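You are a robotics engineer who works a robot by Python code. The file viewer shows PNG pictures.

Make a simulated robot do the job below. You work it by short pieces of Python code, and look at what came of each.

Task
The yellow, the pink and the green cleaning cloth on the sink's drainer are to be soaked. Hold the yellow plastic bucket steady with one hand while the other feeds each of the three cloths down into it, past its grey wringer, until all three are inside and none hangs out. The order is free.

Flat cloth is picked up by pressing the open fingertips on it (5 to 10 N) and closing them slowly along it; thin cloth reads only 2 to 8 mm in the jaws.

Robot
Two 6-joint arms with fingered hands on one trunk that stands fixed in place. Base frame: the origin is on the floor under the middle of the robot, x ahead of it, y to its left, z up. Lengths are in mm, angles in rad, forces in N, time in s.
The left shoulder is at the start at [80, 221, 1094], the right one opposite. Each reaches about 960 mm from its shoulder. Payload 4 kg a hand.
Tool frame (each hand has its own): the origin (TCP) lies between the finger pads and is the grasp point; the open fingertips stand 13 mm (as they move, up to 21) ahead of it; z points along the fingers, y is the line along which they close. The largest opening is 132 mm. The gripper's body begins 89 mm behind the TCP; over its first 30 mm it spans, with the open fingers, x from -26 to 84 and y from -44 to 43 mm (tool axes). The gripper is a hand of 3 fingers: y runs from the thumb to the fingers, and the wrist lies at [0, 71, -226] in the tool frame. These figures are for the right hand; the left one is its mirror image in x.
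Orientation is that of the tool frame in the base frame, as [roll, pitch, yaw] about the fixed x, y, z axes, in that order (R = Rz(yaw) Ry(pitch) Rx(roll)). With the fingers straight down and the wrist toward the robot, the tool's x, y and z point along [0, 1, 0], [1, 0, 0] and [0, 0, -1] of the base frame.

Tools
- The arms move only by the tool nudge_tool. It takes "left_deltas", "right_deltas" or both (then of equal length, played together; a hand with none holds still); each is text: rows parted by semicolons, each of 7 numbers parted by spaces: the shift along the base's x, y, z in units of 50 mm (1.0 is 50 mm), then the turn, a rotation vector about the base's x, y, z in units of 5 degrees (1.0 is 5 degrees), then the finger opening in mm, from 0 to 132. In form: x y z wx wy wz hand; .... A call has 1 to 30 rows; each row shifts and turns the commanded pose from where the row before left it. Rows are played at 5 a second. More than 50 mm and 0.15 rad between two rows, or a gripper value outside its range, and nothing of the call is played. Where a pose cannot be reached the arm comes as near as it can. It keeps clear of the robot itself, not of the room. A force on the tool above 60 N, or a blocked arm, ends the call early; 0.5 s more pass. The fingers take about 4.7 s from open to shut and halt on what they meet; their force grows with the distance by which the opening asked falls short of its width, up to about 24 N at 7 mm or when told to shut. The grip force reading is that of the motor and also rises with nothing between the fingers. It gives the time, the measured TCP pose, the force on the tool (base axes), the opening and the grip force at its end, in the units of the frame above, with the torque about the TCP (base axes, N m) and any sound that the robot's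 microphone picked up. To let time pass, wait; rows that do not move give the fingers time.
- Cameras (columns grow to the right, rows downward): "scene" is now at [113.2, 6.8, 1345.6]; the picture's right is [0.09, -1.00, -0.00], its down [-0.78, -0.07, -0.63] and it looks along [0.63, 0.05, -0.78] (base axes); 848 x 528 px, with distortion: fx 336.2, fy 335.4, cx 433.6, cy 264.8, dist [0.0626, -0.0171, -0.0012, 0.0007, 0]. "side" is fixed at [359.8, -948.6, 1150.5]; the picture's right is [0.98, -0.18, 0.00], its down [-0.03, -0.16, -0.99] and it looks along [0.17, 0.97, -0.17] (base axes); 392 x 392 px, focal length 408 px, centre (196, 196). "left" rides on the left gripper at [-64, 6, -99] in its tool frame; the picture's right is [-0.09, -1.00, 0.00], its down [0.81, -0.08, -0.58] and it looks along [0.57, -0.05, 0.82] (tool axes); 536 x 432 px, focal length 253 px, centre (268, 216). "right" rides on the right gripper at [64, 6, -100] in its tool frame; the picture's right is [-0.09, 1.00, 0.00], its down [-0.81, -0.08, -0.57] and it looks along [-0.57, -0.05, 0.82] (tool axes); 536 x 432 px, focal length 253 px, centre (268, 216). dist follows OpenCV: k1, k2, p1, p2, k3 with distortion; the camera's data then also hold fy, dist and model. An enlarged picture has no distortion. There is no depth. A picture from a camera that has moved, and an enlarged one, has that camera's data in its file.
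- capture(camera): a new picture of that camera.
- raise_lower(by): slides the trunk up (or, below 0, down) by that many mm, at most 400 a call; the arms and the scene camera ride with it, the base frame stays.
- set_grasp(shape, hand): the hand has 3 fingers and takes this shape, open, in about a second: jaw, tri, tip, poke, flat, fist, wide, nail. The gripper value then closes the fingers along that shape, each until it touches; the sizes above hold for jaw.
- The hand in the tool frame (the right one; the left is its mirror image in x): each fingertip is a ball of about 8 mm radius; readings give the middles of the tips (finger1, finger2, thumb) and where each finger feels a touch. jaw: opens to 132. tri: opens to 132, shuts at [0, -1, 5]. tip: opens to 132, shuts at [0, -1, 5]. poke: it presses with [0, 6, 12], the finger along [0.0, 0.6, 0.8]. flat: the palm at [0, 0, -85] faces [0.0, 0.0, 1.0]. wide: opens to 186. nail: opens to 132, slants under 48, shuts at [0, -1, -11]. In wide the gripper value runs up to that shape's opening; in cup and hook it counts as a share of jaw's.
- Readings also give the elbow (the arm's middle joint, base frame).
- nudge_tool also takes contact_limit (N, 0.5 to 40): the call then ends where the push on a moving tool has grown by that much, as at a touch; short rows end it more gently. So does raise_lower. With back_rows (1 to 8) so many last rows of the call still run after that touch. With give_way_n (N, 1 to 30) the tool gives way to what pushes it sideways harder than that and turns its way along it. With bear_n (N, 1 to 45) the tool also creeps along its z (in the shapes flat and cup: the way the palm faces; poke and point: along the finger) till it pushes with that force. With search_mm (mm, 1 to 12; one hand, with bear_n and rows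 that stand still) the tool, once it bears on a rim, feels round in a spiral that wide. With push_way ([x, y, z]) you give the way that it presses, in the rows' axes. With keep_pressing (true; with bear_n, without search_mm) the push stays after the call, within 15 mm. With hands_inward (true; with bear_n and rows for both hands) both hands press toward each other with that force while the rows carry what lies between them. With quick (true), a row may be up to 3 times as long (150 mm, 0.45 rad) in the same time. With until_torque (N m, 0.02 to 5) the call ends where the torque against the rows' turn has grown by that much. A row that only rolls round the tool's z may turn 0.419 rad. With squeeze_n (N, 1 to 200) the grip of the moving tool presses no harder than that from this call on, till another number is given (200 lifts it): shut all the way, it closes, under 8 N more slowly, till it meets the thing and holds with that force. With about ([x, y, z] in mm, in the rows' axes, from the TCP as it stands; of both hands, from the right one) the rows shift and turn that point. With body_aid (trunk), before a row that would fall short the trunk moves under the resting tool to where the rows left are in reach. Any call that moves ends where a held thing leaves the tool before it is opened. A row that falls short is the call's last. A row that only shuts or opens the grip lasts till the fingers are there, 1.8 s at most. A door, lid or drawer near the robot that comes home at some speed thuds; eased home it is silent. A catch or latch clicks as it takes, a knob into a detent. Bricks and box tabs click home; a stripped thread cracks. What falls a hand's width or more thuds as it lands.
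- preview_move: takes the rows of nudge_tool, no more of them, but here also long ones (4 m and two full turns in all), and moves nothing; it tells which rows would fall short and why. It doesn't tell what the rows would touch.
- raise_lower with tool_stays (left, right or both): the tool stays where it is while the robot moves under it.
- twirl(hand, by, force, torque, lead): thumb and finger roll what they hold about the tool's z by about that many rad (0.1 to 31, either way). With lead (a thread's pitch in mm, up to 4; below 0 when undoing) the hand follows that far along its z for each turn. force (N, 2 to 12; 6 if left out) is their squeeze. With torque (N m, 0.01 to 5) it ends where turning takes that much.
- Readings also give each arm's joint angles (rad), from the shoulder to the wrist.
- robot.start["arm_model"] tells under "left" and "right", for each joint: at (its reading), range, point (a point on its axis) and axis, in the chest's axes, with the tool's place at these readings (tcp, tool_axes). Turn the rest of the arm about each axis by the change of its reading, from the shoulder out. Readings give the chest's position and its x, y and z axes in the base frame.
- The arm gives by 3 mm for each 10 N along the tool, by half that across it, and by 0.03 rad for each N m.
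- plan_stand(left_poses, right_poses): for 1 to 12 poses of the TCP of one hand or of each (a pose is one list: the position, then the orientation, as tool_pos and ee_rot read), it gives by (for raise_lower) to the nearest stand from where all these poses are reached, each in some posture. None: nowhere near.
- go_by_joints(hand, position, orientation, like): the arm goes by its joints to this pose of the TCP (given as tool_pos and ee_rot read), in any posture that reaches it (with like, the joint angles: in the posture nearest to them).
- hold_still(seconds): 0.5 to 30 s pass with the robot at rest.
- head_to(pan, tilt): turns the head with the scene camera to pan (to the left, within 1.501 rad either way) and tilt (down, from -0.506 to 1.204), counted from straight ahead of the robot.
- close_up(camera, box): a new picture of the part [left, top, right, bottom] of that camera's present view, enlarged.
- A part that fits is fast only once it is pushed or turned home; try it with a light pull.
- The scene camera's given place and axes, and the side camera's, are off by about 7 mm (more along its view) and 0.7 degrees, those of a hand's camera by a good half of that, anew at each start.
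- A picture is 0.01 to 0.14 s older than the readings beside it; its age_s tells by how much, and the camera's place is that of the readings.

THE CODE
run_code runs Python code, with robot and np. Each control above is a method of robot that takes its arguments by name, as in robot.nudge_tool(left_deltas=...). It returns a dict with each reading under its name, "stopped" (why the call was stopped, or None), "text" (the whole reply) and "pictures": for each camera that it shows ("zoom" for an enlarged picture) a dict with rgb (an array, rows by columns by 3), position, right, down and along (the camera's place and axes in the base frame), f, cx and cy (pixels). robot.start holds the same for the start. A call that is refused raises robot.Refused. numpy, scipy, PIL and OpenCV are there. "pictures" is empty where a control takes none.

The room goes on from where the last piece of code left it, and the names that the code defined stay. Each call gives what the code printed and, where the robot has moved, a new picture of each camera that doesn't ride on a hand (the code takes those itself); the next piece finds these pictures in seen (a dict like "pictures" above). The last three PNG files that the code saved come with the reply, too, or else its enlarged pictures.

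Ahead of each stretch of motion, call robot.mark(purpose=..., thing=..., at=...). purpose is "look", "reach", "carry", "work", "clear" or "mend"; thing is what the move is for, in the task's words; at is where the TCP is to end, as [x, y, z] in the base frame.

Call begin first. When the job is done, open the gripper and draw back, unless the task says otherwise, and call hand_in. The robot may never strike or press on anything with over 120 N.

Request:
begin()

```text
The code runs in /workdir/runs/start0.
t: 0.0
left_tool_pos: [281.2, 427.5, 549.1]
left_ee_rot: [2.776, -0.351, 1.638]
left_wrist_force: [0.2, -0.7, 0.1]
left_moment: [-0.02, -0.02, -0.01]
left_width: 131.8
left_gripper_force: 0.1
left_shape: jaw
left_fingertips: [[-12.6, 73.5, 4.9], [11.8, 73.8, 5.0], [-0.2, -75.6, 3.9]]
left_joint angles: [0.579, -0.407, 0.0, 2.194, -0.487, -1.89, -0.586]
left_elbow: [-17.4, 161.9, 734.3]
right_tool_pos: [229.7, -251.0, 1213.3]
right_ee_rot: [-3.141, -0.001, 1.571]
right_wrist_force: [0.3, 0.1, -0.5]
right_moment: [-0.01, 0.02, -0.01]
right_width: 132.0
right_gripper_force: 0.1
right_shape: jaw
right_fingertips: [[12.3, 73.9, 4.6], [-12.2, 73.9, 5.0], [0.3, -74.9, 4.1]]
right_joint angles: [0.134, 1.574, 0.0, 2.143, 0.089, 1.873, -0.075]
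right_elbow: [449.7, -272.8, 1132.7]
trunk travel left (down, up): [-347.0, 493.0]
chest position: [2.3, 0.4, 1094.4]
chest axes: [[1.0, -0.0004, -0.0017], [0.0004, 1.0, 0.0001], [0.0017, -0.0001, 1.0]]
head pan, tilt: [0.086, 0.89]
at 0 s; pictures: scene, side
```

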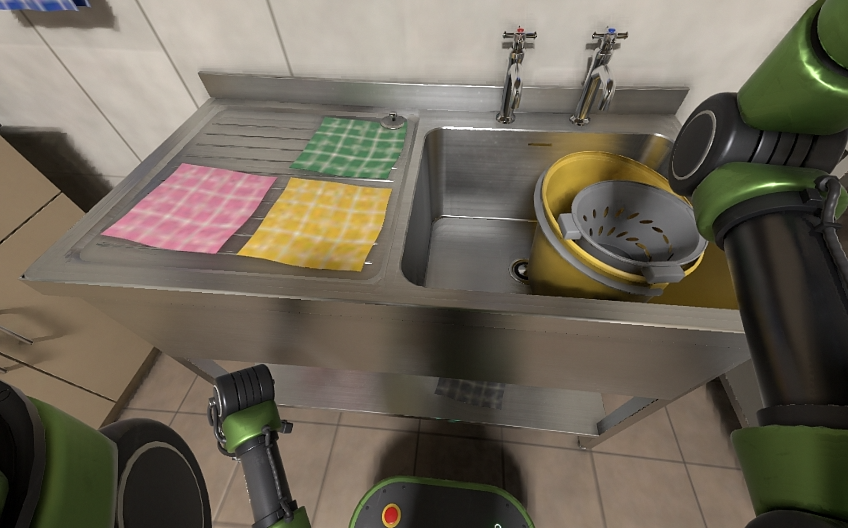

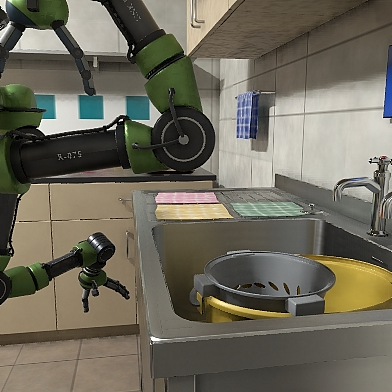

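```python
import json
from PIL import Image
s=robot.start
print(s.keys())
for k,v in s['pictures'].items():
    print(k,{a:b for a,b in v.items() if a!='rgb'})
print(s['arm_model'])
a=robot.close_up(camera='scene',box=[500,110,740,320])
print(a['text'])
z1=a['pictures']['zoom']; print({a:b for a,b in z1.items() if a!='rgb'}, z1['rgb'].shape)
b=robot.close_up(camera='side',box=[180,220,392,350])
z2=b['pictures']['zoom']
c=robot.close_up(camera='scene',box=[80,90,440,300])
z3=c['pictures']['zoom']
```

```text
dict_keys(['stopped', 'text', 't', 'left_tool_pos', 'left_ee_rot', 'left_wrist_force', 'left_moment', 'left_width', 'left_gripper_force', 'left_shape', 'left_fingertips', 'left_joint angles', 'left_elbow', 'right_tool_pos', 'right_ee_rot', 'right_wrist_force', 'right_moment', 'right_width', 'right_gripper_force', 'right_shape', 'right_fingertips', 'right_joint angles', 'right_elbow', 'trunk travel left (down, up)', 'chest position', 'chest axes', 'head pan, tilt', 'pictures', 'arm_model'])
scene {'position': array([ 113.2,    6.8, 1345.6]), 'right': array([ 8.530e-02, -9.964e-01, -2.000e-04]), 'down': array([-0.7757, -0.0663, -0.6276]), 'along': array([ 0.6253,  0.0537, -0.7785]), 'f': 336.2, 'cx': 433.6, 'cy': 264.8, 'fy': 335.4, 'dist': array([ 0.0626, -0.0171, -0.0012,  0.0007,  0.    ]), 'model': 'radial', 'age_s': 0.029}
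right {'position': array([ 236.4, -185.8, 1313.1]), 'right': array([ 9.956e-01, -9.400e-02, -9.000e-04]), 'down': array([-0.0764, -0.8146,  0.5751]), 'along': array([-0.0548, -0.5725, -0.8181]), 'f': 252.9, 'cx': 268.0, 'cy': 216.0, 'age_s': 0.048}
left {'position': array([257.9, 333.3, 615.9]), 'right': array([-0.931 , -0.0275, -0.3639]), 'down': array([-0.3136,  0.5702,  0.7593]), 'along': array([ 0.1866,  0.821 , -0.5395]), 'f': 252.9, 'cx': 268.0, 'cy': 216.0, 'age_s': 0.022}
side {'position': array([ 359.8, -948.6, 1150.5]), 'right': array([ 0.9845, -0.1753,  0.    ]), 'down': array([-0.029 , -0.1627, -0.9862]), 'along': array([ 0.1729,  0.971 , -0.1653]), 'f': 407.7, 'cx': 196.0, 'cy': 196.0, 'age_s': 0.086}
{'left': {'at': [0.5798, -0.40614, 0.0, 2.19458, -0.48677, -1.88949, -0.58573], 'range': [[-1.8675, 1.8675], [-1.15192, 2.16421], [0.0, 0.0], [0.03491, 2.56563], [-2.86234, 2.86234], [-2.00713, 2.00713], [-3.00197, 3.00197]], 'point': [[77.9, 220.9, 103.9], [78.1, 220.9, 0.3], [41.1, 196.6, -103.2], [-16.0, 158.9, -359.4], [80.3, 221.9, -372.7], [270.1, 346.3, -322.1], [245.9, 367.5, -384.3]], 'axis': [[-0.0017, 0.0001, 1.0], [0.5479, -0.8366, 0.001], [0.0, 0.0, 0.0], [0.5479, -0.8366, 0.001], [-0.8165, -0.535, -0.2173], [0.5695, -0.6841, -0.4556], [0.3461, -0.3032, 0.8879]], 'slides': [False, False, False, False, False, False, False], 'tcp': [279.7, 428.3, -543.7], 'tool_axes': [[-0.0624, 0.9368, 0.3442], [0.9396, -0.0612, 0.3368], [0.3366, 0.3444, -0.8764]]}, 'right': {'at': [0.13352, 1.57376, 0.0, 2.14274, 0.08936, 1.87239, -0.07575], 'range': [[-1.8675, 1.8675], [-1.15192, 2.16421], [0.0, 0.0], [0.03491, 2.56563], [-2.86234, 2.86234], [-2.00713, 2.00713], [-3.00197, 3.00197]], 'point': [[77.9, -220.7, 103.9], [78.1, -220.7, 0.3], [189.6, -235.7, 0.8], [449.6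, -270.6, 40.0], [422.0, -266.9, 152.4], [296.3, -250.1, 347.4], [251.4, -250.1, 293.7]], 'axis': [[0.0017, -0.0001, -1.0], [-0.1332, -0.9911, -0.0001], [0.0, 0.0, 0.0], [-0.1332, -0.9911, -0.0001], [-0.5404, 0.0725, 0.8383], [-0.0585, -0.9971, 0.0485], [-0.641, 0.0003, -0.7676]], 'slides': [False, False, False, False, False, False, False], 'tcp': [226.1, -250.1, 121.6], 'tool_axes': [[0.0004, 1.0, 0.0], [1.0, -0.0004, 0.0024], [0.0024, 0.0, -1.0]]}}
2.53 times; it has an f, cx and cy of its own
{'position': array([ 113.2,    6.8, 1345.6]), 'right': array([ 8.530e-02, -9.964e-01, -2.000e-04]), 'down': array([-0.7757, -0.0663, -0.6276]), 'along': array([ 0.6253,  0.0537, -0.7785]), 'f': 852.1, 'cx': -32.1, 'cy': 387.0, 'age_s': 0.029} (527, 848, 3)
at 0 s; pictures: 002_zoom.png, 003_zoom.png, 004_zoom.png
```

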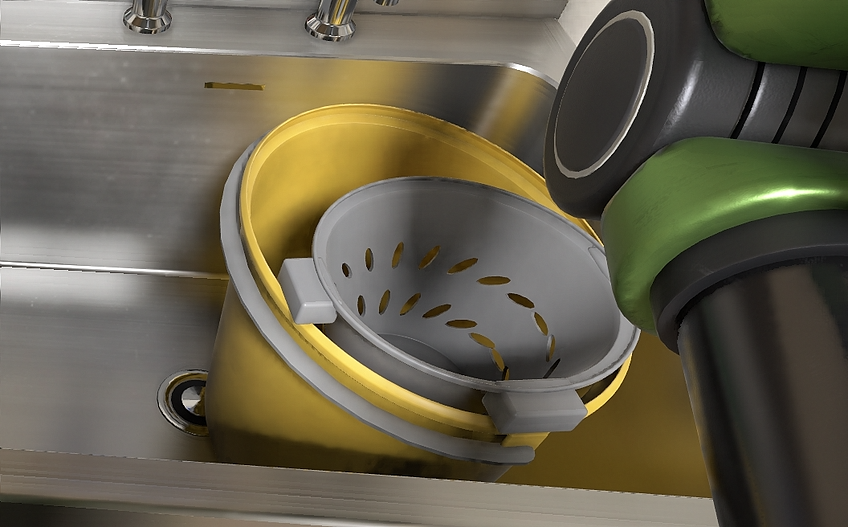

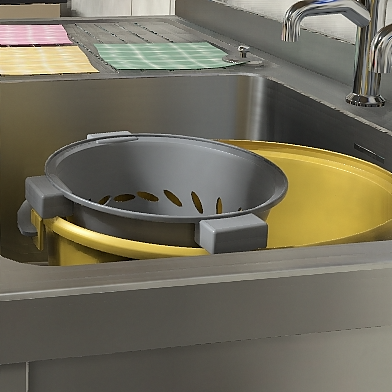

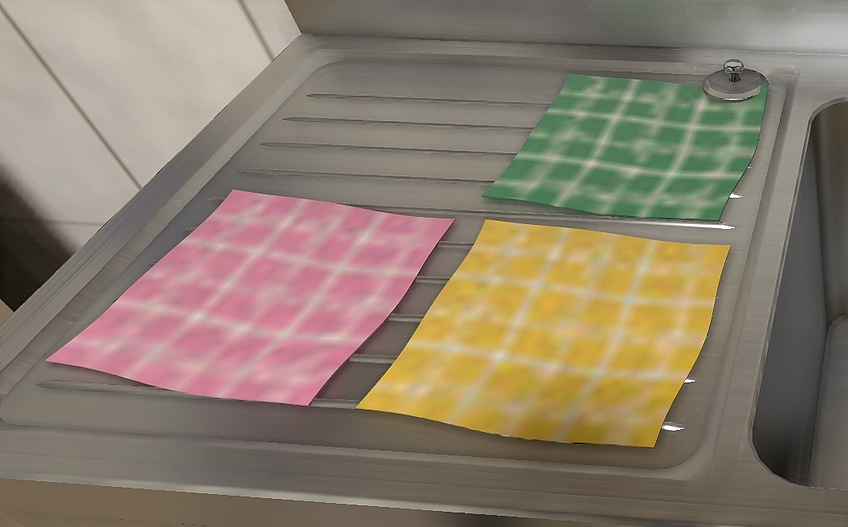

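```python
a=robot.close_up(camera='scene',box=[360,100,430,145]); zp=a['pictures']['zoom']
b=robot.close_up(camera='side',box=[280,190,335,225]); zp2=b['pictures']['zoom']
Image.fromarray(zp['rgb']).save('a.png')
Image.fromarray(zp2['rgb']).resize((784,784),Image.LANCZOS).save('b.png')
r=robot.capture(camera='right')['pictures']['right']; l=robot.capture(camera='left')['pictures']['left']
Image.fromarray(np.hstack([l['rgb'],r['rgb']])).save('c.png')
```

```text
at 0 s; pictures: a.png, b.png, c.png
```

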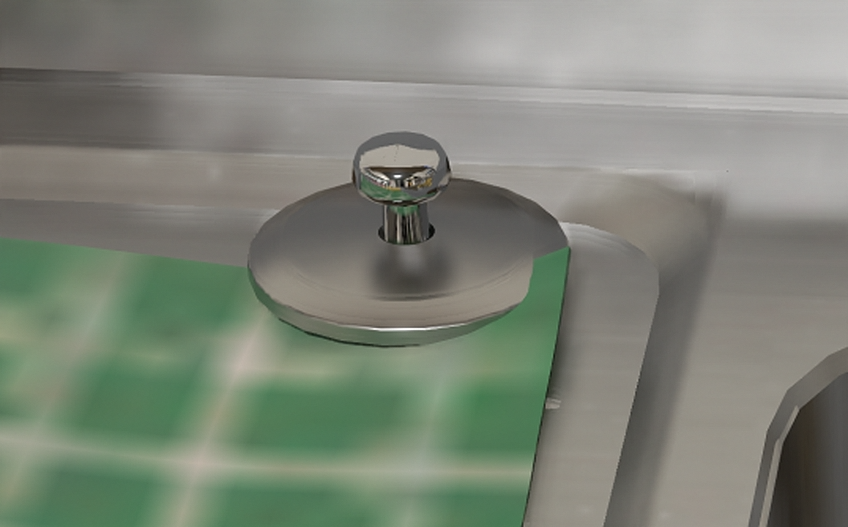

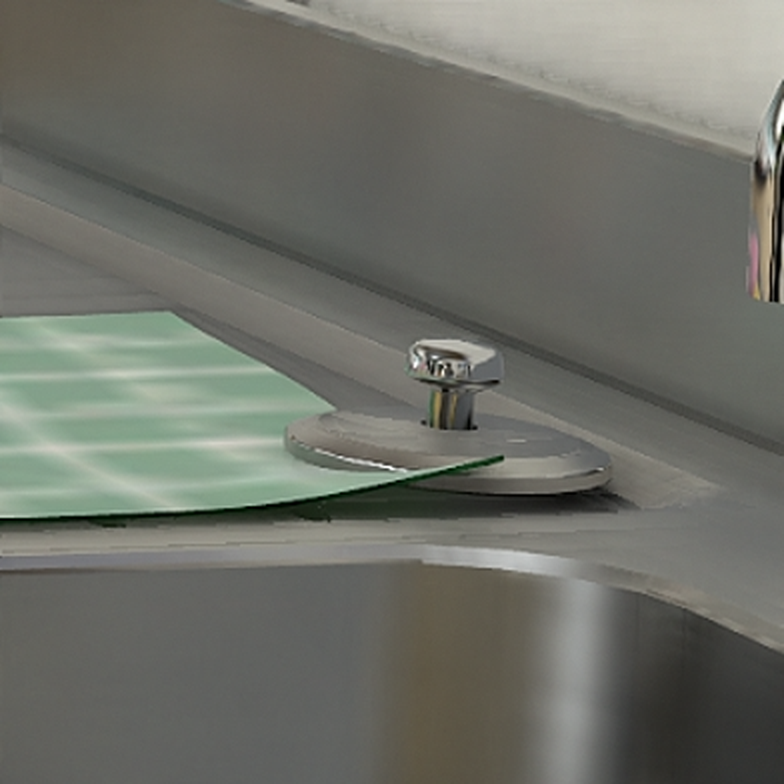

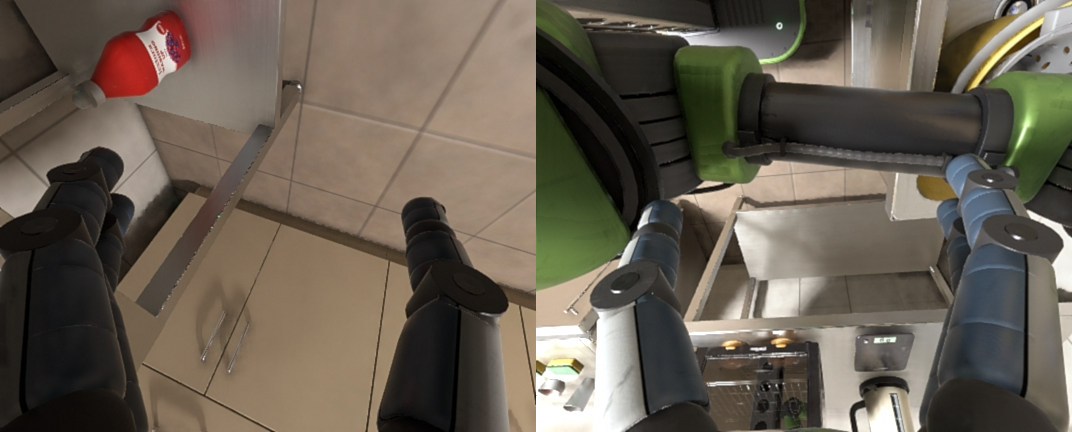

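```python
import cv2
from scipy.spatial.transform import Rotation as Rot
def ray(p,u,v):
    if 'dist' in p and p.get('dist') is not None:
        K=np.array([[p['f'],0,p['cx']],[0,p.get('fy',p['f']),p['cy']],[0,0,1]])
        x,y=cv2.undistortPoints(np.array([[[u,v]]],float),K,np.array(p['dist']))[0,0]
    else:
        x=(u-p['cx'])/p['f']; y=(v-p['cy'])/p['f']
    d=np.array(p['right'])*x+np.array(p['down'])*y+np.array(p['along'])
    return np.array(p['position'],float),d/np.linalg.norm(d)
def onz(p,u,v,z):
    o,d=ray(p,u,v); return o+d*(z-o[2])/d[2]
def tri(*obs):
    A=np.zeros((3,3));b=np.zeros(3);rs=[]
    for p,u,v in obs:
        o,d=ray(p,u,v);M=np.eye(3)-np.outer(d,d);A+=M;b+=M@o;rs.append((o,M))
    X=np.linalg.solve(A,b)
    return X.round(1),[round(float(np.linalg.norm(M@(X-o))),1) for o,M in rs]
def proj(p,X):
    X=np.atleast_2d(X)-np.array(p['position'])
    c=np.stack([X@np.array(p['right']),X@np.array(p['down']),X@np.array(p['along'])],1)
    K=np.array([[p['f'],0,p['cx']],[0,p.get('fy',p['f']),p['cy']],[0,0,1]])
    d=np.array(p['dist']) if p.get('dist') is not None else np.zeros(5)
    return cv2.projectPoints(c,np.zeros(3),np.zeros(3),K,d)[0][:,0]
np.set_printoptions(suppress=True,precision=1)
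print('plug knob',tri((zp,402,160),(zp2,455/2,360/2)))
print('green corner',tri((zp,569,247),(zp2,503/2,457/2)))
print('green far left',tri((z3,569,74),(zp2,171/2,311/2)))
zs=robot.close_up(camera='side',box=[140,150,330,260])['pictures']['zoom']
Image.fromarray(zs['rgb']).resize((1176,1176),Image.LANCZOS).save('a.png')
zs2=robot.close_up(camera='side',box=[180,230,290,340])['pictures']['zoom']
Image.fromarray(zs2['rgb']).resize((784,784),Image.LANCZOS).save('b.png')
zs3=robot.close_up(camera='side',box=[282,230,392,340])['pictures']['zoom']
Image.fromarray(zs3['rgb']).resize((784,784),Image.LANCZOS).save('c.png')
```

```text
plug knob (array([915.9, 176.2, 923.5]), [3.6, 3.6])
green corner (array([910.1, 141.3, 909.7]), [3.3, 3.3])
green far left (array([930.1, 357.1, 899.9]), [2.2, 2.2])
at 0 s; pictures: a.png, b.png, c.png
```

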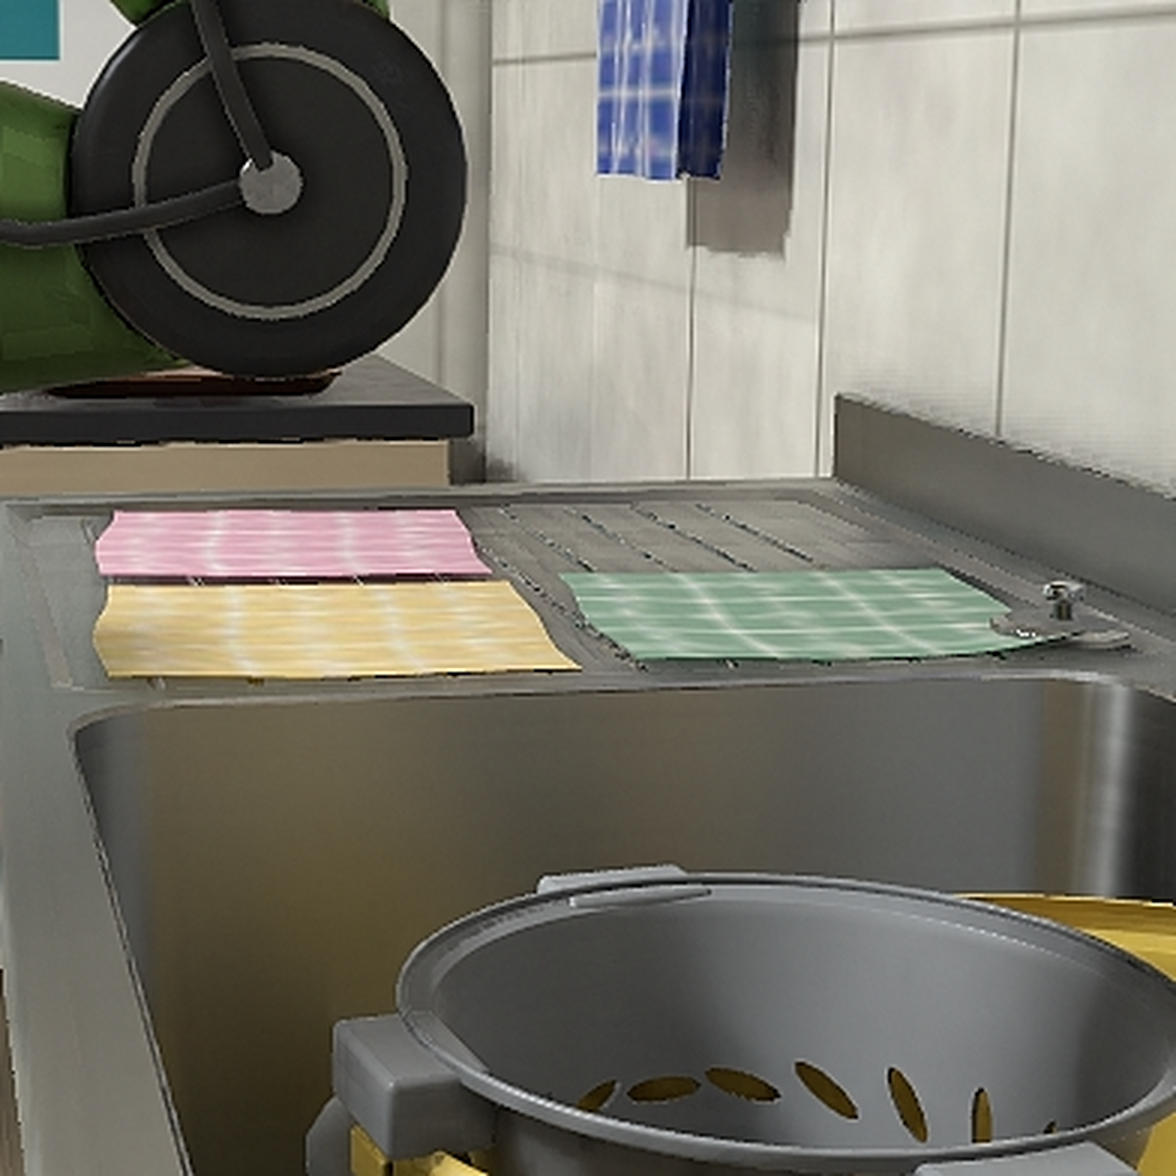

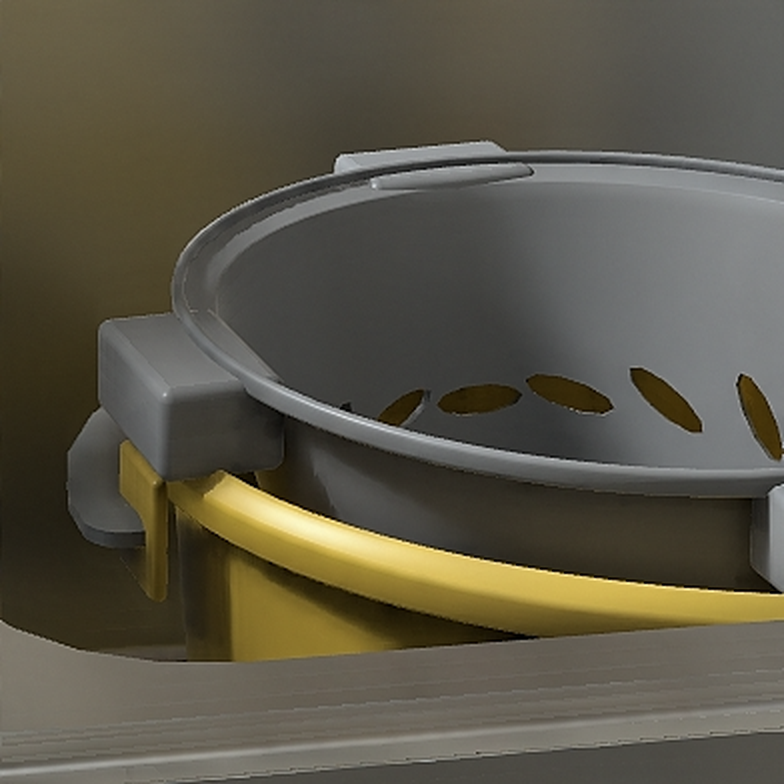

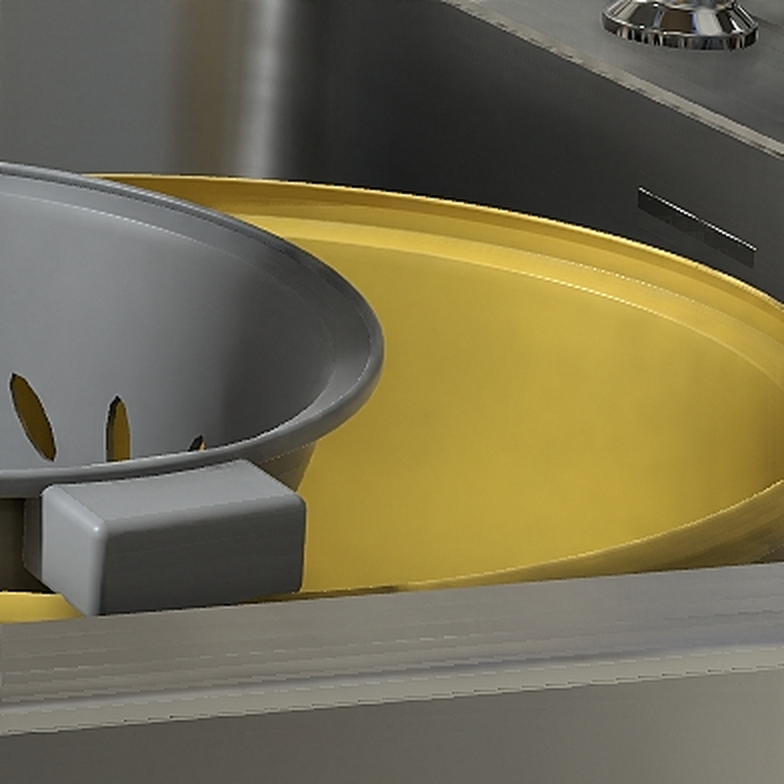

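```python
from scipy.optimize import least_squares
cl={'Y':[((356,407),(108,582)),((485,220),(508,581)),((730,245),(581,668)),((654,447),(108,676))],
 'P':[((46,360),(114,511)),((233,190),(456,510)),((456,219),(492,573)),((309,405),(104,576))],
 'G':[((482,196),(559,573)),((569,74),(946,570)),((720,220),(638,658))]}
for k,v in cl.items():
    for a,b in v: print(k,tri((z3,*a),(zs,b[0]/3,b[1]/3)),onz(z3,*a,900))
def fitc(obs,x0):
    def res(q):
        return [np.linalg.norm(onz(p,u,v,q[2])[:2]-q[:2])-q[3] for p,u,v in obs]
    r=least_squares(res,x0); return r.x,r.fun
wr=[(z1,*q) for q in [(313,250),(330,208),(380,182),(430,177),(500,188),(560,214),(636,340),(610,376),(550,392),(480,388),(400,358),(340,310)]]+[(zs2,q[0]/2,q[1]/2) for q in [(172,290),(230,212),(330,175),(600,151),(780,163),(300,410),(500,462),(700,483)]]+[(zs3,q[0]/2,q[1]/2) for q in [(200,200),(330,265),(382,345),(330,425),(150,475)]]
print('wringer',fitc(wr,[600,-300,900,110]))
bk=[(z1,*q) for q in [(241,200),(255,150),(300,114),(360,104),(430,116),(500,148),(540,177),(255,262),(340,362),(420,408),(480,425),(610,392)]]+[(zs3,q[0]/2,q[1]/2) for q in [(100,175),(300,182),(500,210),(700,265),(780,305),(780,487),(600,560)]]+[(zs2,q[0]/2,q[1]/2) for q in [(250,495),(400,548),(600,585),(740,598)]]
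print('bucket',fitc(bk,[650,-300,880,150]))
```

```text
Y (array([465.6, 376.3, 901. ]), [1.2, 1.2]) [464.8 376.4 900. ]
Y (array([682.3, 360.5, 898.8]), [0.7, 0.7]) [681.9 360.  900. ]
Y (array([663.4, 140.7, 900.2]), [1.5, 1.5]) [666.2 141.2 900. ]
Y (array([448. , 157.8, 899.8]), [0.3, 0.3]) [447.4 157.6 900. ]
P (array([490.8, 628.4, 899.6]), [0.7, 0.7]) [489.6 627.2 900. ]
P (array([707.5, 605.2, 898.3]), [0.1, 0.1]) [705.4 603.1 900. ]
P (array([679.7, 385.4, 899.3]), [1.4, 1.4]) [681.1 385.7 900. ]
P (array([466.7, 413.2, 897.7]), [0.9, 0.9]) [463.7 410.6 900. ]
G (array([714.6, 374.4, 899.8]), [0.9, 0.9]) [715.8 374.8 900. ]
G (array([933.9, 358.6, 898.2]), [1.9, 1.9]) [934.6 358.5 900. ]
G (array([694.7, 154.6, 901.1]), [2.0, 2.0]) [699.4 155.4 900. ]
wringer (array([ 598.2, -321.3,  912.1,  111.5]), array([ 0.9,  0.8,  1.4,  2.9,  5. ,  4.5, -2. , -0.1, -1. ,  0.5,  0.9,
        0.6, -0.5, -0.7, -0.8, -1.6,  1.8,  1.6,  0.2,  0.7, -2. , -5.7,
       -5.9, -1.6,  0.2]))
bucket (array([ 653.4, -314.5,  893.7,  163. ]), array([-13.3,   3.2,  22.9,  28.5,  18.4,  -2.8, -17.3, -16.7,   0.7,
        13.7,  18.1,   3. , -30.7, -14.7,   0.2,  11.1,  11.2, -13.9,
       -22.2,  12.2,   5.2,  -5.1, -11.8]))
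at 0 s; pictures: none, as the robot has not moved
```

```python
def fite(obs,x0):
    def res(q):
        out=[]
        c,s_=np.cos(q[5]),np.sin(q[5])
        for p,u,v in obs:
            d=onz(p,u,v,q[2])[:2]-q[:2]
            a=c*d[0]+s_*d[1]; b=-s_*d[0]+c*d[1]
            rr=np.hypot(a/q[3],b/q[4]); out.append((rr-1)*np.hypot(a,b)/rr)
        return out
    r=least_squares(res,x0); return r.x,r.fun
E,f=fite(bk,[650,-300,885,180,140,0.7]);print(E,np.degrees(E[5]),f)
W,f=fite(wr,[600,-320,912,115,108,0.7]);print(W,np.degrees(W[5]),f)
def topview(p,z,xr,yr,sc=1.5):
    xs=np.arange(xr[1],xr[0],-1/sc); ys=np.arange(yr[1],yr[0],-1/sc)
    X,Y=np.meshgrid(xs,ys,indexing='ij')
    P=np.stack([X.ravel(),Y.ravel(),np.full(X.size,z)],1)
    uv=proj(p,P).astype(np.float32).reshape(X.shape+(2,))
    im=cv2.remap(p['rgb'],uv[...,0],uv[...,1],cv2.INTER_CUBIC)
    im=np.ascontiguousarray(im)
    for x in range(int(np.ceil(xr[0]/50)*50),xr[1],50):
        r=int((xr[1]-x)*sc); cv2.line(im,(0,r),(12,r),(255,0,0),1); cv2.putText(im,str(x),(14,r+4),0,0.4,(255,0,0),1)
        for y in range(int(np.ceil(yr[0]/50)*50),yr[1],50):
            cv2.circle(im,(int((yr[1]-y)*sc),r),1,(255,0,0),-1)
    for y in range(int(np.ceil(yr[0]/50)*50),yr[1],50):
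        c=int((yr[1]-y)*sc); cv2.line(im,(c,0),(c,10),(255,0,0),1); cv2.putText(im,str(y),(c-14,22),0,0.4,(255,0,0),1)
    return im
sc0=s['pictures']['scene']; sd0=s['pictures']['side']
im=topview(z1,E[2],(400,950),(-600,0))
def ell(E,n=100):
    t=np.linspace(0,2*np.pi,n);c,s_=np.cos(E[5]),np.sin(E[5])
    a=E[3]*np.cos(t);b=E[4]*np.sin(t)
    return np.stack([E[0]+c*a-s_*b,E[1]+s_*a+c*b,np.full(n,E[2])],1)
for e,col in((E,(0,0,255)),(W,(0,255,0))):
    P=ell(e); pts=np.stack([(0-P[:,1])*1.5,(950-P[:,0])*1.5],1).astype(np.int32); cv2.polylines(im,[pts],True,col,1)
Image.fromarray(im).save('a.png')
Image.fromarray(topview(sc0,900,(300,1100),(-700,800),0.8)).save('b.png')
zt=robot.close_up(camera='scene',box=[470,10,670,135])['pictures']['zoom']
zt2=robot.close_up(camera='side',box=[302,145,392,235])['pictures']['zoom']
Image.fromarray(np.hstack([zt['rgb'],cv2.resize(zt2['rgb'],(527,527))])).save('c.png')
```

```text
[ 660.2 -309.9  889.3  184.3  137.9    0.1] 2.967471721962537 [ 2.2  4.2  6.3  7.   6.5  5.   3.6  1.4 -1.  -0.6  0.2  3.  -3.  -1.8
 -4.4 -7.1 -8.7 -8.  -3.5 -1.1  0.1 -0.  -0.5]
[ 598.2 -321.3  912.2  111.8  111.2   -1.5] -84.62530239730009 [ 0.7  0.8  1.7  3.1  5.   4.3 -2.1 -0.  -0.8  0.7  0.9  0.5 -0.3 -0.7
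 -1.1 -1.9  1.7  1.8  0.1  0.5 -1.8 -5.5 -5.8 -1.8 -0.1]
at 0 s; pictures: a.png, b.png, c.png
```

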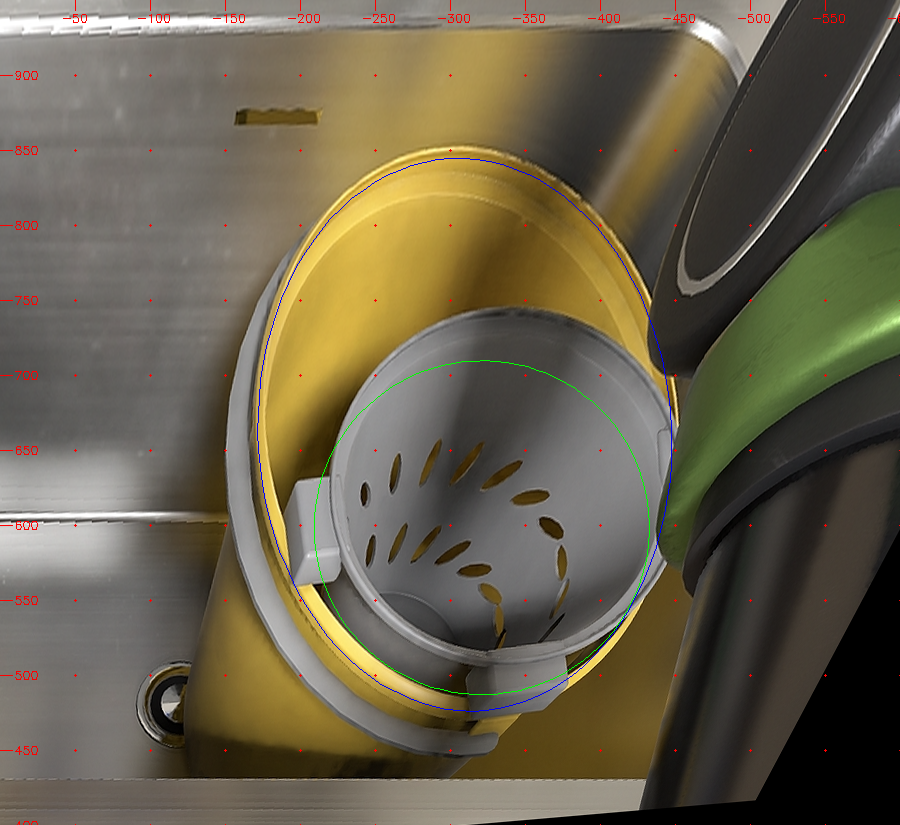

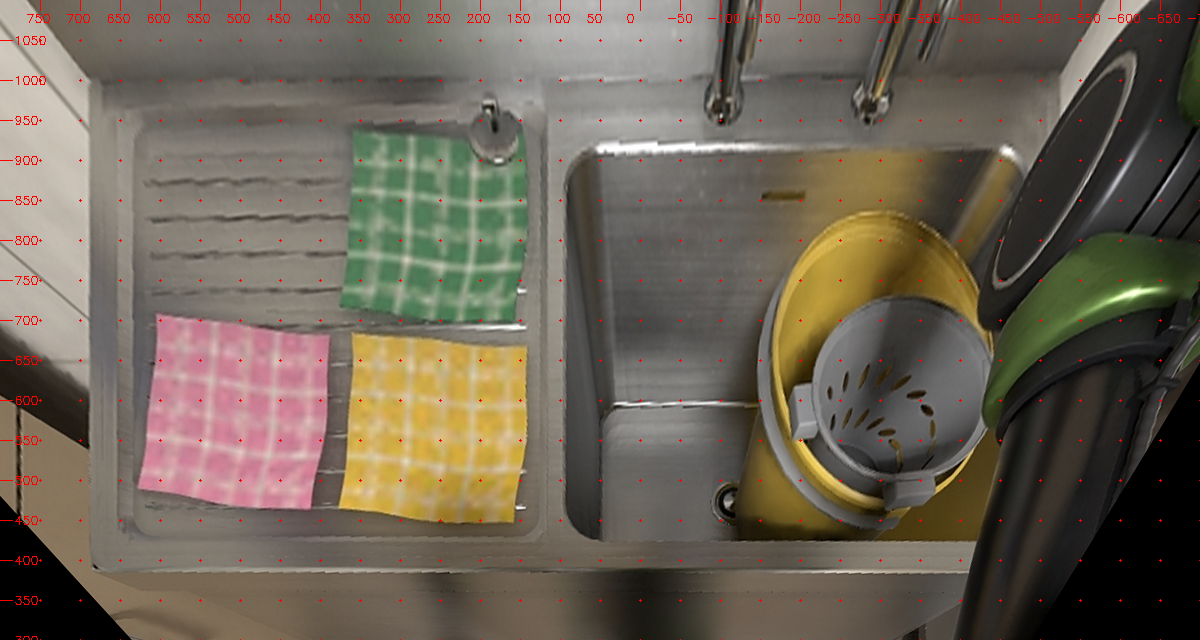

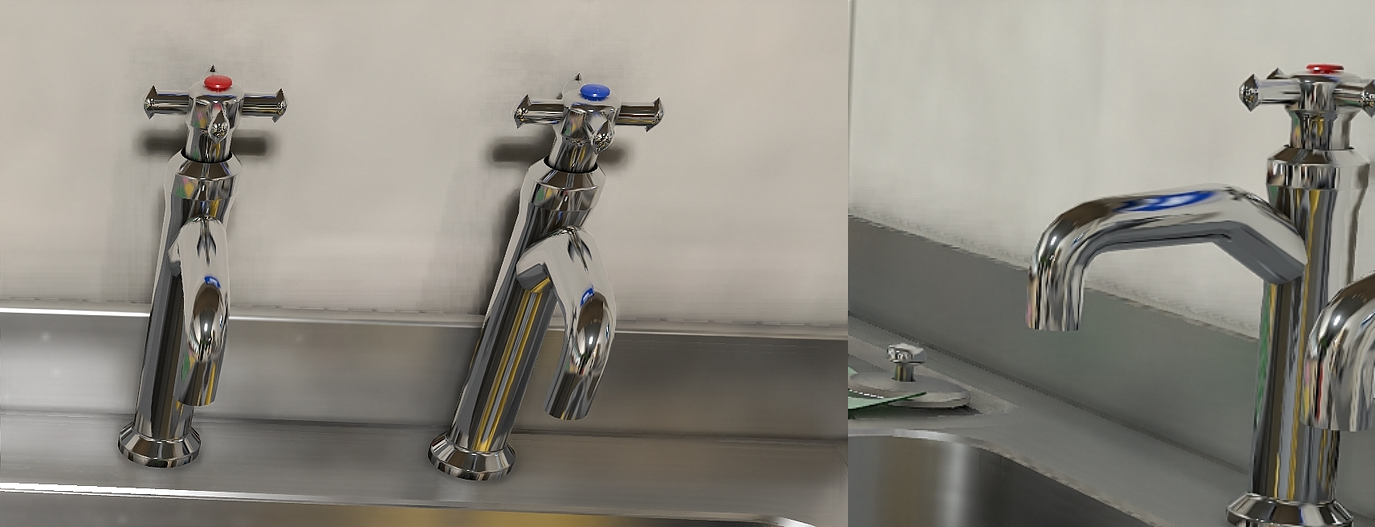

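```python
k=392/527
print('hot spout end',tri((zt,197,400),(zt2,(1054-848)*k,329*k)))
print('hot cap',tri((zt,218,82),(zt2,(1325-848)*k,68*k)))
print('cold spout end',tri((zt,566,412),(zt2,(1338-848)*k,428*k)))
print('hot base',tri((zt,160,445),(zt2,(1284-848)*k,515*k)))
o,d=ray(zt2,(1200-848)*k,185*k); print('spout top',o+d*(-100-o[1])/d[1])
o,d=ray(zt2,(1028-848)*k,280*k); print('spout front',o+d*(-100-o[1])/d[1])
# cupboard
for uv in [(187,55),(250,57),(235,0),(345,0)]:
    o,d=ray(sd0,*uv); print(uv,[ (o+d*(x-o[0])/d[0]).round() for x in (650,700,1020)])
u=robot.close_up(camera='side',box=[150,0,392,240])['pictures']['zoom']
Image.fromarray(cv2.resize(sd0['rgb'],(1176,1176),interpolation=cv2.INTER_CUBIC)).save('a.png')
Image.fromarray(cv2.resize(sc0['rgb'],(1696,1056),interpolation=cv2.INTER_CUBIC)).save('b.png')
```

```text
hot spout end (array([ 839.5, -102.7,  987.7]), [3.2, 3.2])
hot cap (array([ 949.6, -100.5, 1089.6]), [4.9, 4.9])
cold spout end (array([ 838.4, -281.7,  988.7]), [4.3, 4.3])
hot base (array([ 945.3, -102.2,  908.3]), [3.6, 3.6])
spout top [ 897.9 -100.  1039.8]
spout front [ 827.4 -100.  1004.1]
(187, 55) [array([ 650.,  908., 1467.]), array([ 700., 1228., 1521.]), array([1020., 3275., 1870.])]
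(250, 57) [array([ 650.,  -19., 1309.]), array([ 700.,  141., 1336.]), array([1020., 1166., 1511.])]
(235, 0) [array([ 650.,  118., 1469.]), array([ 700.,  301., 1524.]), array([1020., 1477., 1876.])]
(345, 0) [array([ 650., -426., 1314.]), array([ 700., -335., 1343.]), array([1020.,  241., 1523.])]
at 0 s; pictures: a.png, b.png
```

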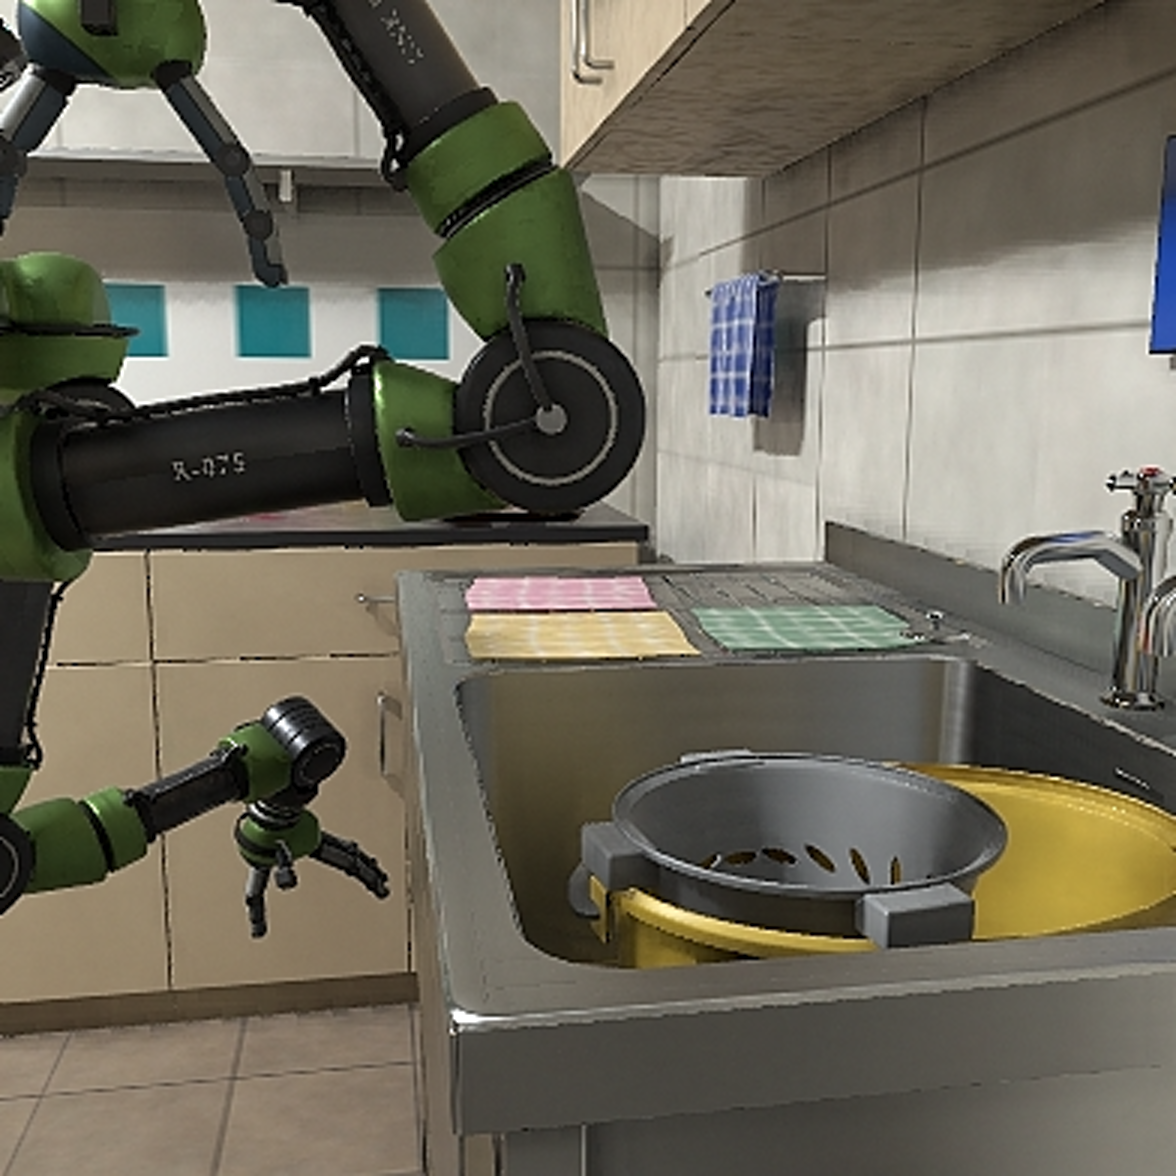

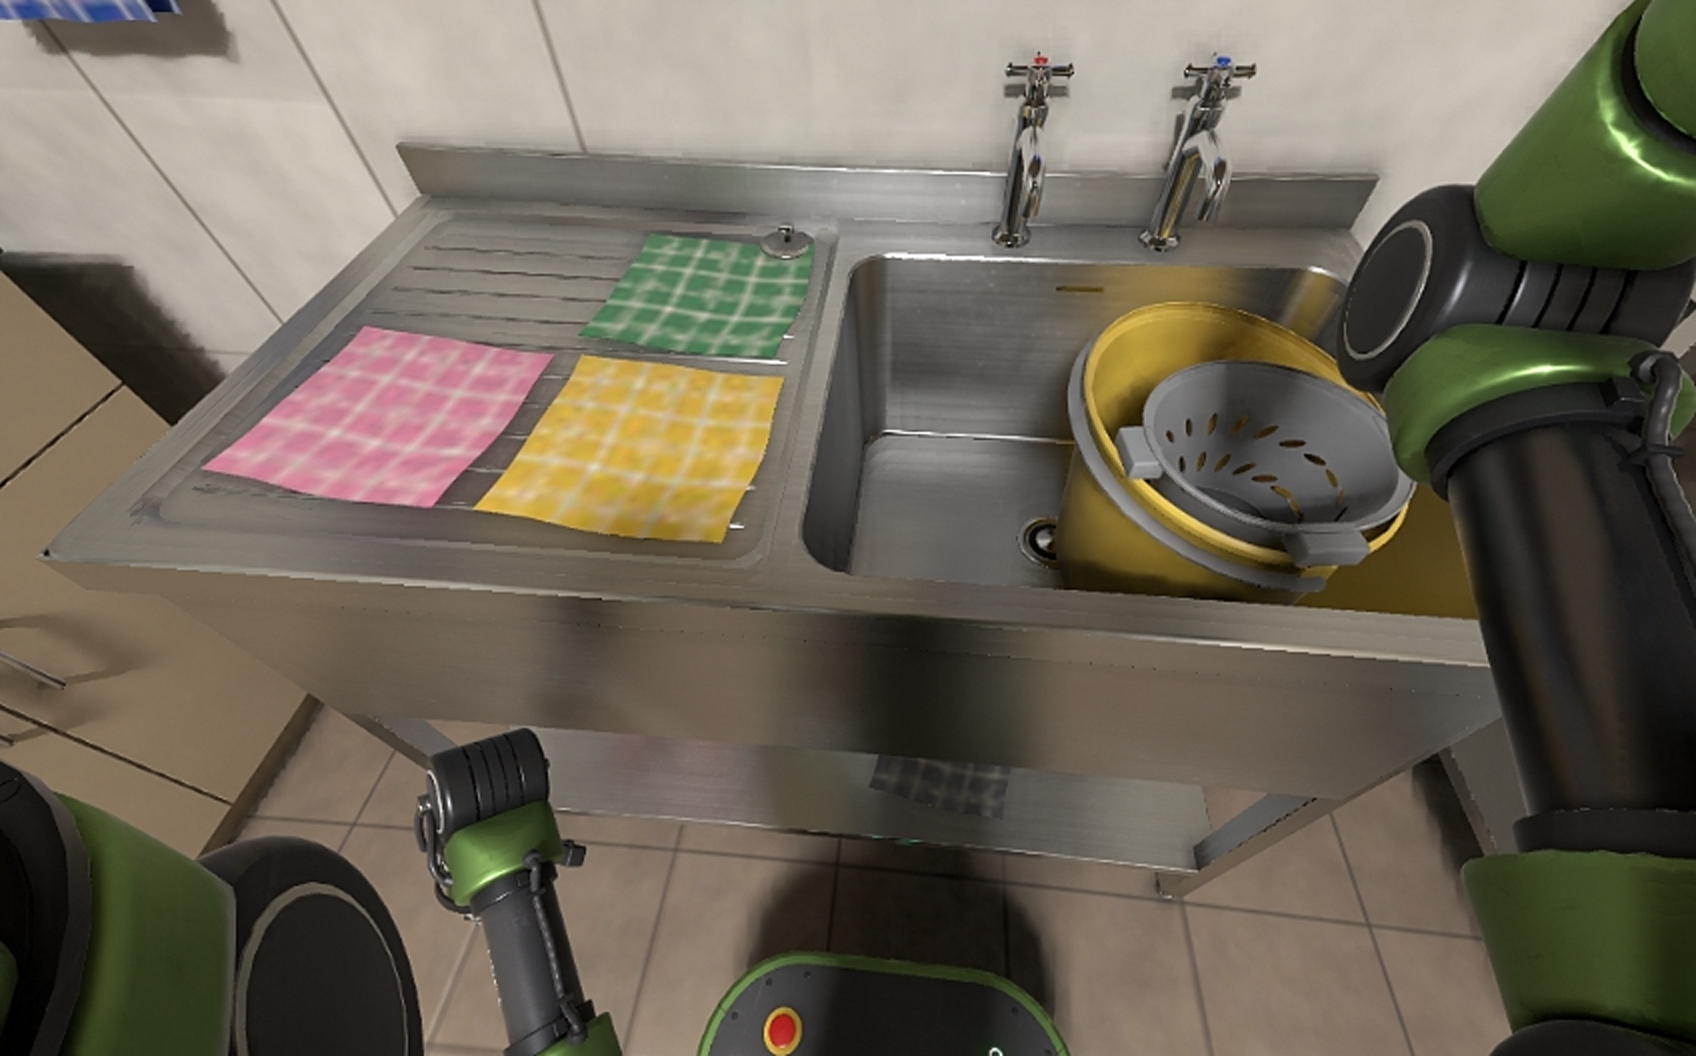

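```python
AM=s['arm_model']; IDX=[0,1,3,4,5,6]
def rod(a,t):
    a=np.asarray(a,float);n=np.linalg.norm(a)
    if n<1e-9: return np.eye(3)
    a=a/n;K=np.array([[0,-a[2],a[1]],[a[2],0,-a[0]],[-a[1],a[0],0]])
    return np.eye(3)+np.sin(t)*K+(1-np.cos(t))*K@K
def fk(h,q,tz=0):
    m=AM[h];R=np.eye(3);t=np.zeros(3);pts=[];axs=[]
    for i in range(7):
        p=np.array(m['point'][i]);a=np.array(m['axis'][i])
        pts.append(R@p+t);axs.append(R@a)
        Ri=rod(a,q[i]-m['at'][i]); t=t+R@(p-Ri@p);R=R@Ri
    c=np.array([2.3,0.4,1093.4+tz])
    return R@np.array(m['tcp'])+t+c,R@np.array(m['tool_axes']).T,np.array(pts)+c,np.array(axs)
for h in ('left','right'):
    p,R,pts,_=fk(h,s[h+'_joint angles']);print(p,s[h+'_tool_pos'],Rot.from_matrix(R).as_euler('xyz').round(3).tolist(),s[h+'_ee_rot'])
    print(np.linalg.norm(pts[3]-pts[1]),np.linalg.norm(pts[5]-pts[3]),R.T@(pts[5]-p),R.T@(pts[6]-p))
def full(x): 
    q=np.zeros(7);q[IDX]=x;return q
def ik(h,P,R,tz,q0):
    rg=np.array(AM[h]['range'])[IDX]
    def res(x):
        p,Rr,_,_=fk(h,full(x),tz)
        return np.r_[p-P,200*Rot.from_matrix(Rr@R.T).as_rotvec()]
    r=least_squares(res,np.clip(np.array(q0)[IDX],rg[:,0]+1e-3,rg[:,1]-1e-3),bounds=(rg[:,0],rg[:,1]),max_nfev=60)
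    return full(r.x),np.linalg.norm(r.fun)
def ikall(h,P,R,tz):
    out=[]
    for j4,j5,j6 in [(0,-1,0),(0,-1,2.5),(0,-1,-2.5),(2.5,1,0),(-2.5,1,0),(2,1,2),(2,1,-2),(-2,1,2),(-2,1,-2)]:
        q,e=ik(h,np.array(P,float),R,tz,[0,0.7,0,1.3,j4,j5,j6])
        if e<1 and not any(np.abs(q-o).max()<0.05 for o in out): out.append(q)
    return out
def ori(yaz,tilt=0,taz=0):
    # fingers down, tool y at azimuth yaz; then fingers tilted by tilt toward azimuth taz (deg)
    a=np.radians(yaz);y=np.array([np.cos(a),np.sin(a),0]);z=np.array([0,0,-1.]);R=np.stack([np.cross(y,z),y,z],1)
    b=np.radians(taz);d=np.array([np.cos(b),np.sin(b),0])
    return rod(np.cross(z,d),np.radians(tilt))@R
def boxd(P,lo,hi):
    d=np.maximum(np.array(lo)-P,P-np.array(hi));return np.linalg.norm(np.maximum(d,0),axis=-1)+np.minimum(d.max(-1),0)
def armsph(h,q,tz):
    p,R,pts,ax=fk(h,q,tz);S=[]
    for t in np.linspace(0,1,7): S.append(np.r_[pts[1]+(pts[2]-pts[1])/112.5*(110+220*t),48])
    for t in (-25,0,25): S.append(np.r_[pts[3]+t*ax[3],60])
    for t in np.linspace(-0.25,1,11): S.append(np.r_[pts[4]+(pts[5]-pts[4])*t,46 if t<0.15 else 38])
    for t in (-15,15): S.append(np.r_[pts[5]+t*ax[5],46])
    S.append(np.r_[pts[6],40])
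    return np.array(S)
def armclear(h,q,tz):
    S=armsph(h,q,tz)
    return (boxd(S[:,:3],[385,-530,650],[1000,690,908])-S[:,3]).min(),(boxd(S[:,:3],[670,-900,1490],[1000,1150,2200])-S[:,3]).min()
np.set_printoptions(suppress=True,precision=2,linewidth=150)
for tz in (150,200,250):
  for yaz in (90,135,160,180,200,225,270):
    for q in ikall('left',[565,258,912],ori(yaz),tz): print(tz,yaz,q,np.round(armclear('left',q,tz)))
```

```text
[281.6 428.2 549.2] [281.2, 427.5, 549.1] [2.777, -0.351, 1.636] [2.776, -0.351, 1.638]
376.938854457855 344.03961904611253 [   0.1   70.6 -225.7] [   0.    25.6 -172. ]
[ 228.5 -249.8 1214.9] [229.7, -251.0, 1213.3] [3.138, 0.0, 1.569] [-3.141, -0.001, 1.571]
376.93281894788635 344.1161116105779 [   0.    70.7 -225.6] [   0.    25.7 -172. ]
150 135 [ 0.2   0.4   0.    1.99  0.6  -1.89  2.5 ] [ 13. 335.]
150 135 [ 0.2   0.4   0.    1.99 -2.54  1.89 -0.64] [ 13. 335.]
150 160 [ 0.14  0.36  0.    2.06  0.32 -1.77  2.82] [ 21. 344.]
150 160 [ 0.14  0.36  0.    2.06 -2.83  1.77 -0.33] [ 21. 344.]
150 200 [ 0.03  0.35  0.    2.07 -0.21 -1.75 -2.93] [ 21. 345.]
150 225 [-0.03  0.38  0.    2.02 -0.51 -1.84 -2.61] [ 13. 336.]
150 225 [-0.03  0.38  0.    2.02  2.63  1.84  0.53] [ 13. 336.]
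200 135 [ 0.2   0.32  0.    1.94  0.58 -1.78  2.42] [ 47. 334.]
200 135 [ 0.2   0.32  0.    1.94 -2.56  1.78 -0.72] [ 47. 334.]
200 160 [ 0.14  0.27  0.    2.01  0.31 -1.64  2.77] [ 53. 343.]
200 160 [ 0.14  0.27  0.    2.01 -2.83  1.64 -0.37] [ 53. 343.]
200 200 [ 0.03  0.26  0.    2.02 -0.2  -1.61 -2.9 ] [ 53. 345.]
200 225 [-0.03  0.3   0.    1.96 -0.49 -1.73 -2.54] [ 48. 336.]
200 225 [-0.03  0.3   0.    1.97  2.65  1.73  0.6 ] [ 48. 336.]
250 135 [ 0.2   0.26  0.    1.87  0.57 -1.67  2.35] [ 79. 333.]
250 135 [ 0.2   0.26  0.    1.87 -2.57  1.67 -0.79] [ 79. 333.]
250 160 [ 0.14  0.21  0.    1.93  0.31 -1.51  2.73] [ 85. 343.]
250 160 [ 0.14  0.21  0.    1.94 -2.83  1.51 -0.41] [ 85. 343.]
250 200 [ 0.03  0.2   0.    1.95 -0.2  -1.48 -2.87] [ 85. 344.]
250 225 [-0.03  0.24  0.    1.89 -0.49 -1.6  -2.48] [ 79. 335.]
250 225 [-0.03  0.24  0.    1.89  2.65  1.6   0.67] [ 79. 335.]
250 270 [-0.07  0.36  0.    1.71 -0.78 -1.99 -1.86] [ 68. 314.]
250 270 [-0.07  0.36  0.    1.71  2.36  1.99  1.28] [ 69. 314.]
at 0 s; pictures: none, as the robot has not moved
```

```python
for z in (903,908):
    print('right inner edge',onz(zs2,400/2,651/2,z),onz(zs3,600/2,576/2,z),'outer corner',onz(sd0,453/3,1015/3,z),'front inner',onz(z1,400,476,z),onz(sd0,500/3,860/3,z),'left inner',onz(sc0,830/2,400/2,z),onz(sd0,700/3,667/3,z),'back right',onz(sc0,1352/2,232/2,z),'front left',onz(sc0,45/2,553/2,z),onz(sd0,398/3,572/3,z))
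print(tri((sc0,45/2,553/2),(sd0,398/3,572/3)))
zb=robot.close_up(camera='scene',box=[620,215,730,305])['pictures']['zoom']
Image.fromarray(zb['rgb']).save('a.png')
zr=robot.close_up(camera='right',box=[340,0,536,230])['pictures']['zoom']
Image.fromarray(zr['rgb']).resize((1072,864),Image.LANCZOS).save('b.png')
```

```text
right inner edge [ 497.62 -471.17  903.  ] [ 681.4  -472.63  903.  ] outer corner [ 386.08 -495.19  903.  ] front inner [ 421.25 -233.6   903.  ] [ 421.33 -338.93  903.  ] left inner [631.44  88.55 903.  ] [642.08  72.14 903.  ] back right [ 994.39 -522.93  903.  ] front left [389.32 676.61 903.  ] [392.84 676.01 903.  ]
right inner edge [ 494.83 -480.81  908.  ] [ 674.9  -482.25  908.  ] outer corner [ 385.55 -504.35  908.  ] front inner [ 417.77 -230.88  908.  ] [ 420.09 -351.25  908.  ] left inner [625.58  87.63 908.  ] [636.38  51.52 908.  ] back right [ 984.43 -516.95  908.  ] front left [386.2  669.05 908.  ] [392.17 643.19 908.  ]
(array([391.8, 680.2, 901.5]), [1.4, 1.4])
at 0 s; pictures: a.png, b.png
```

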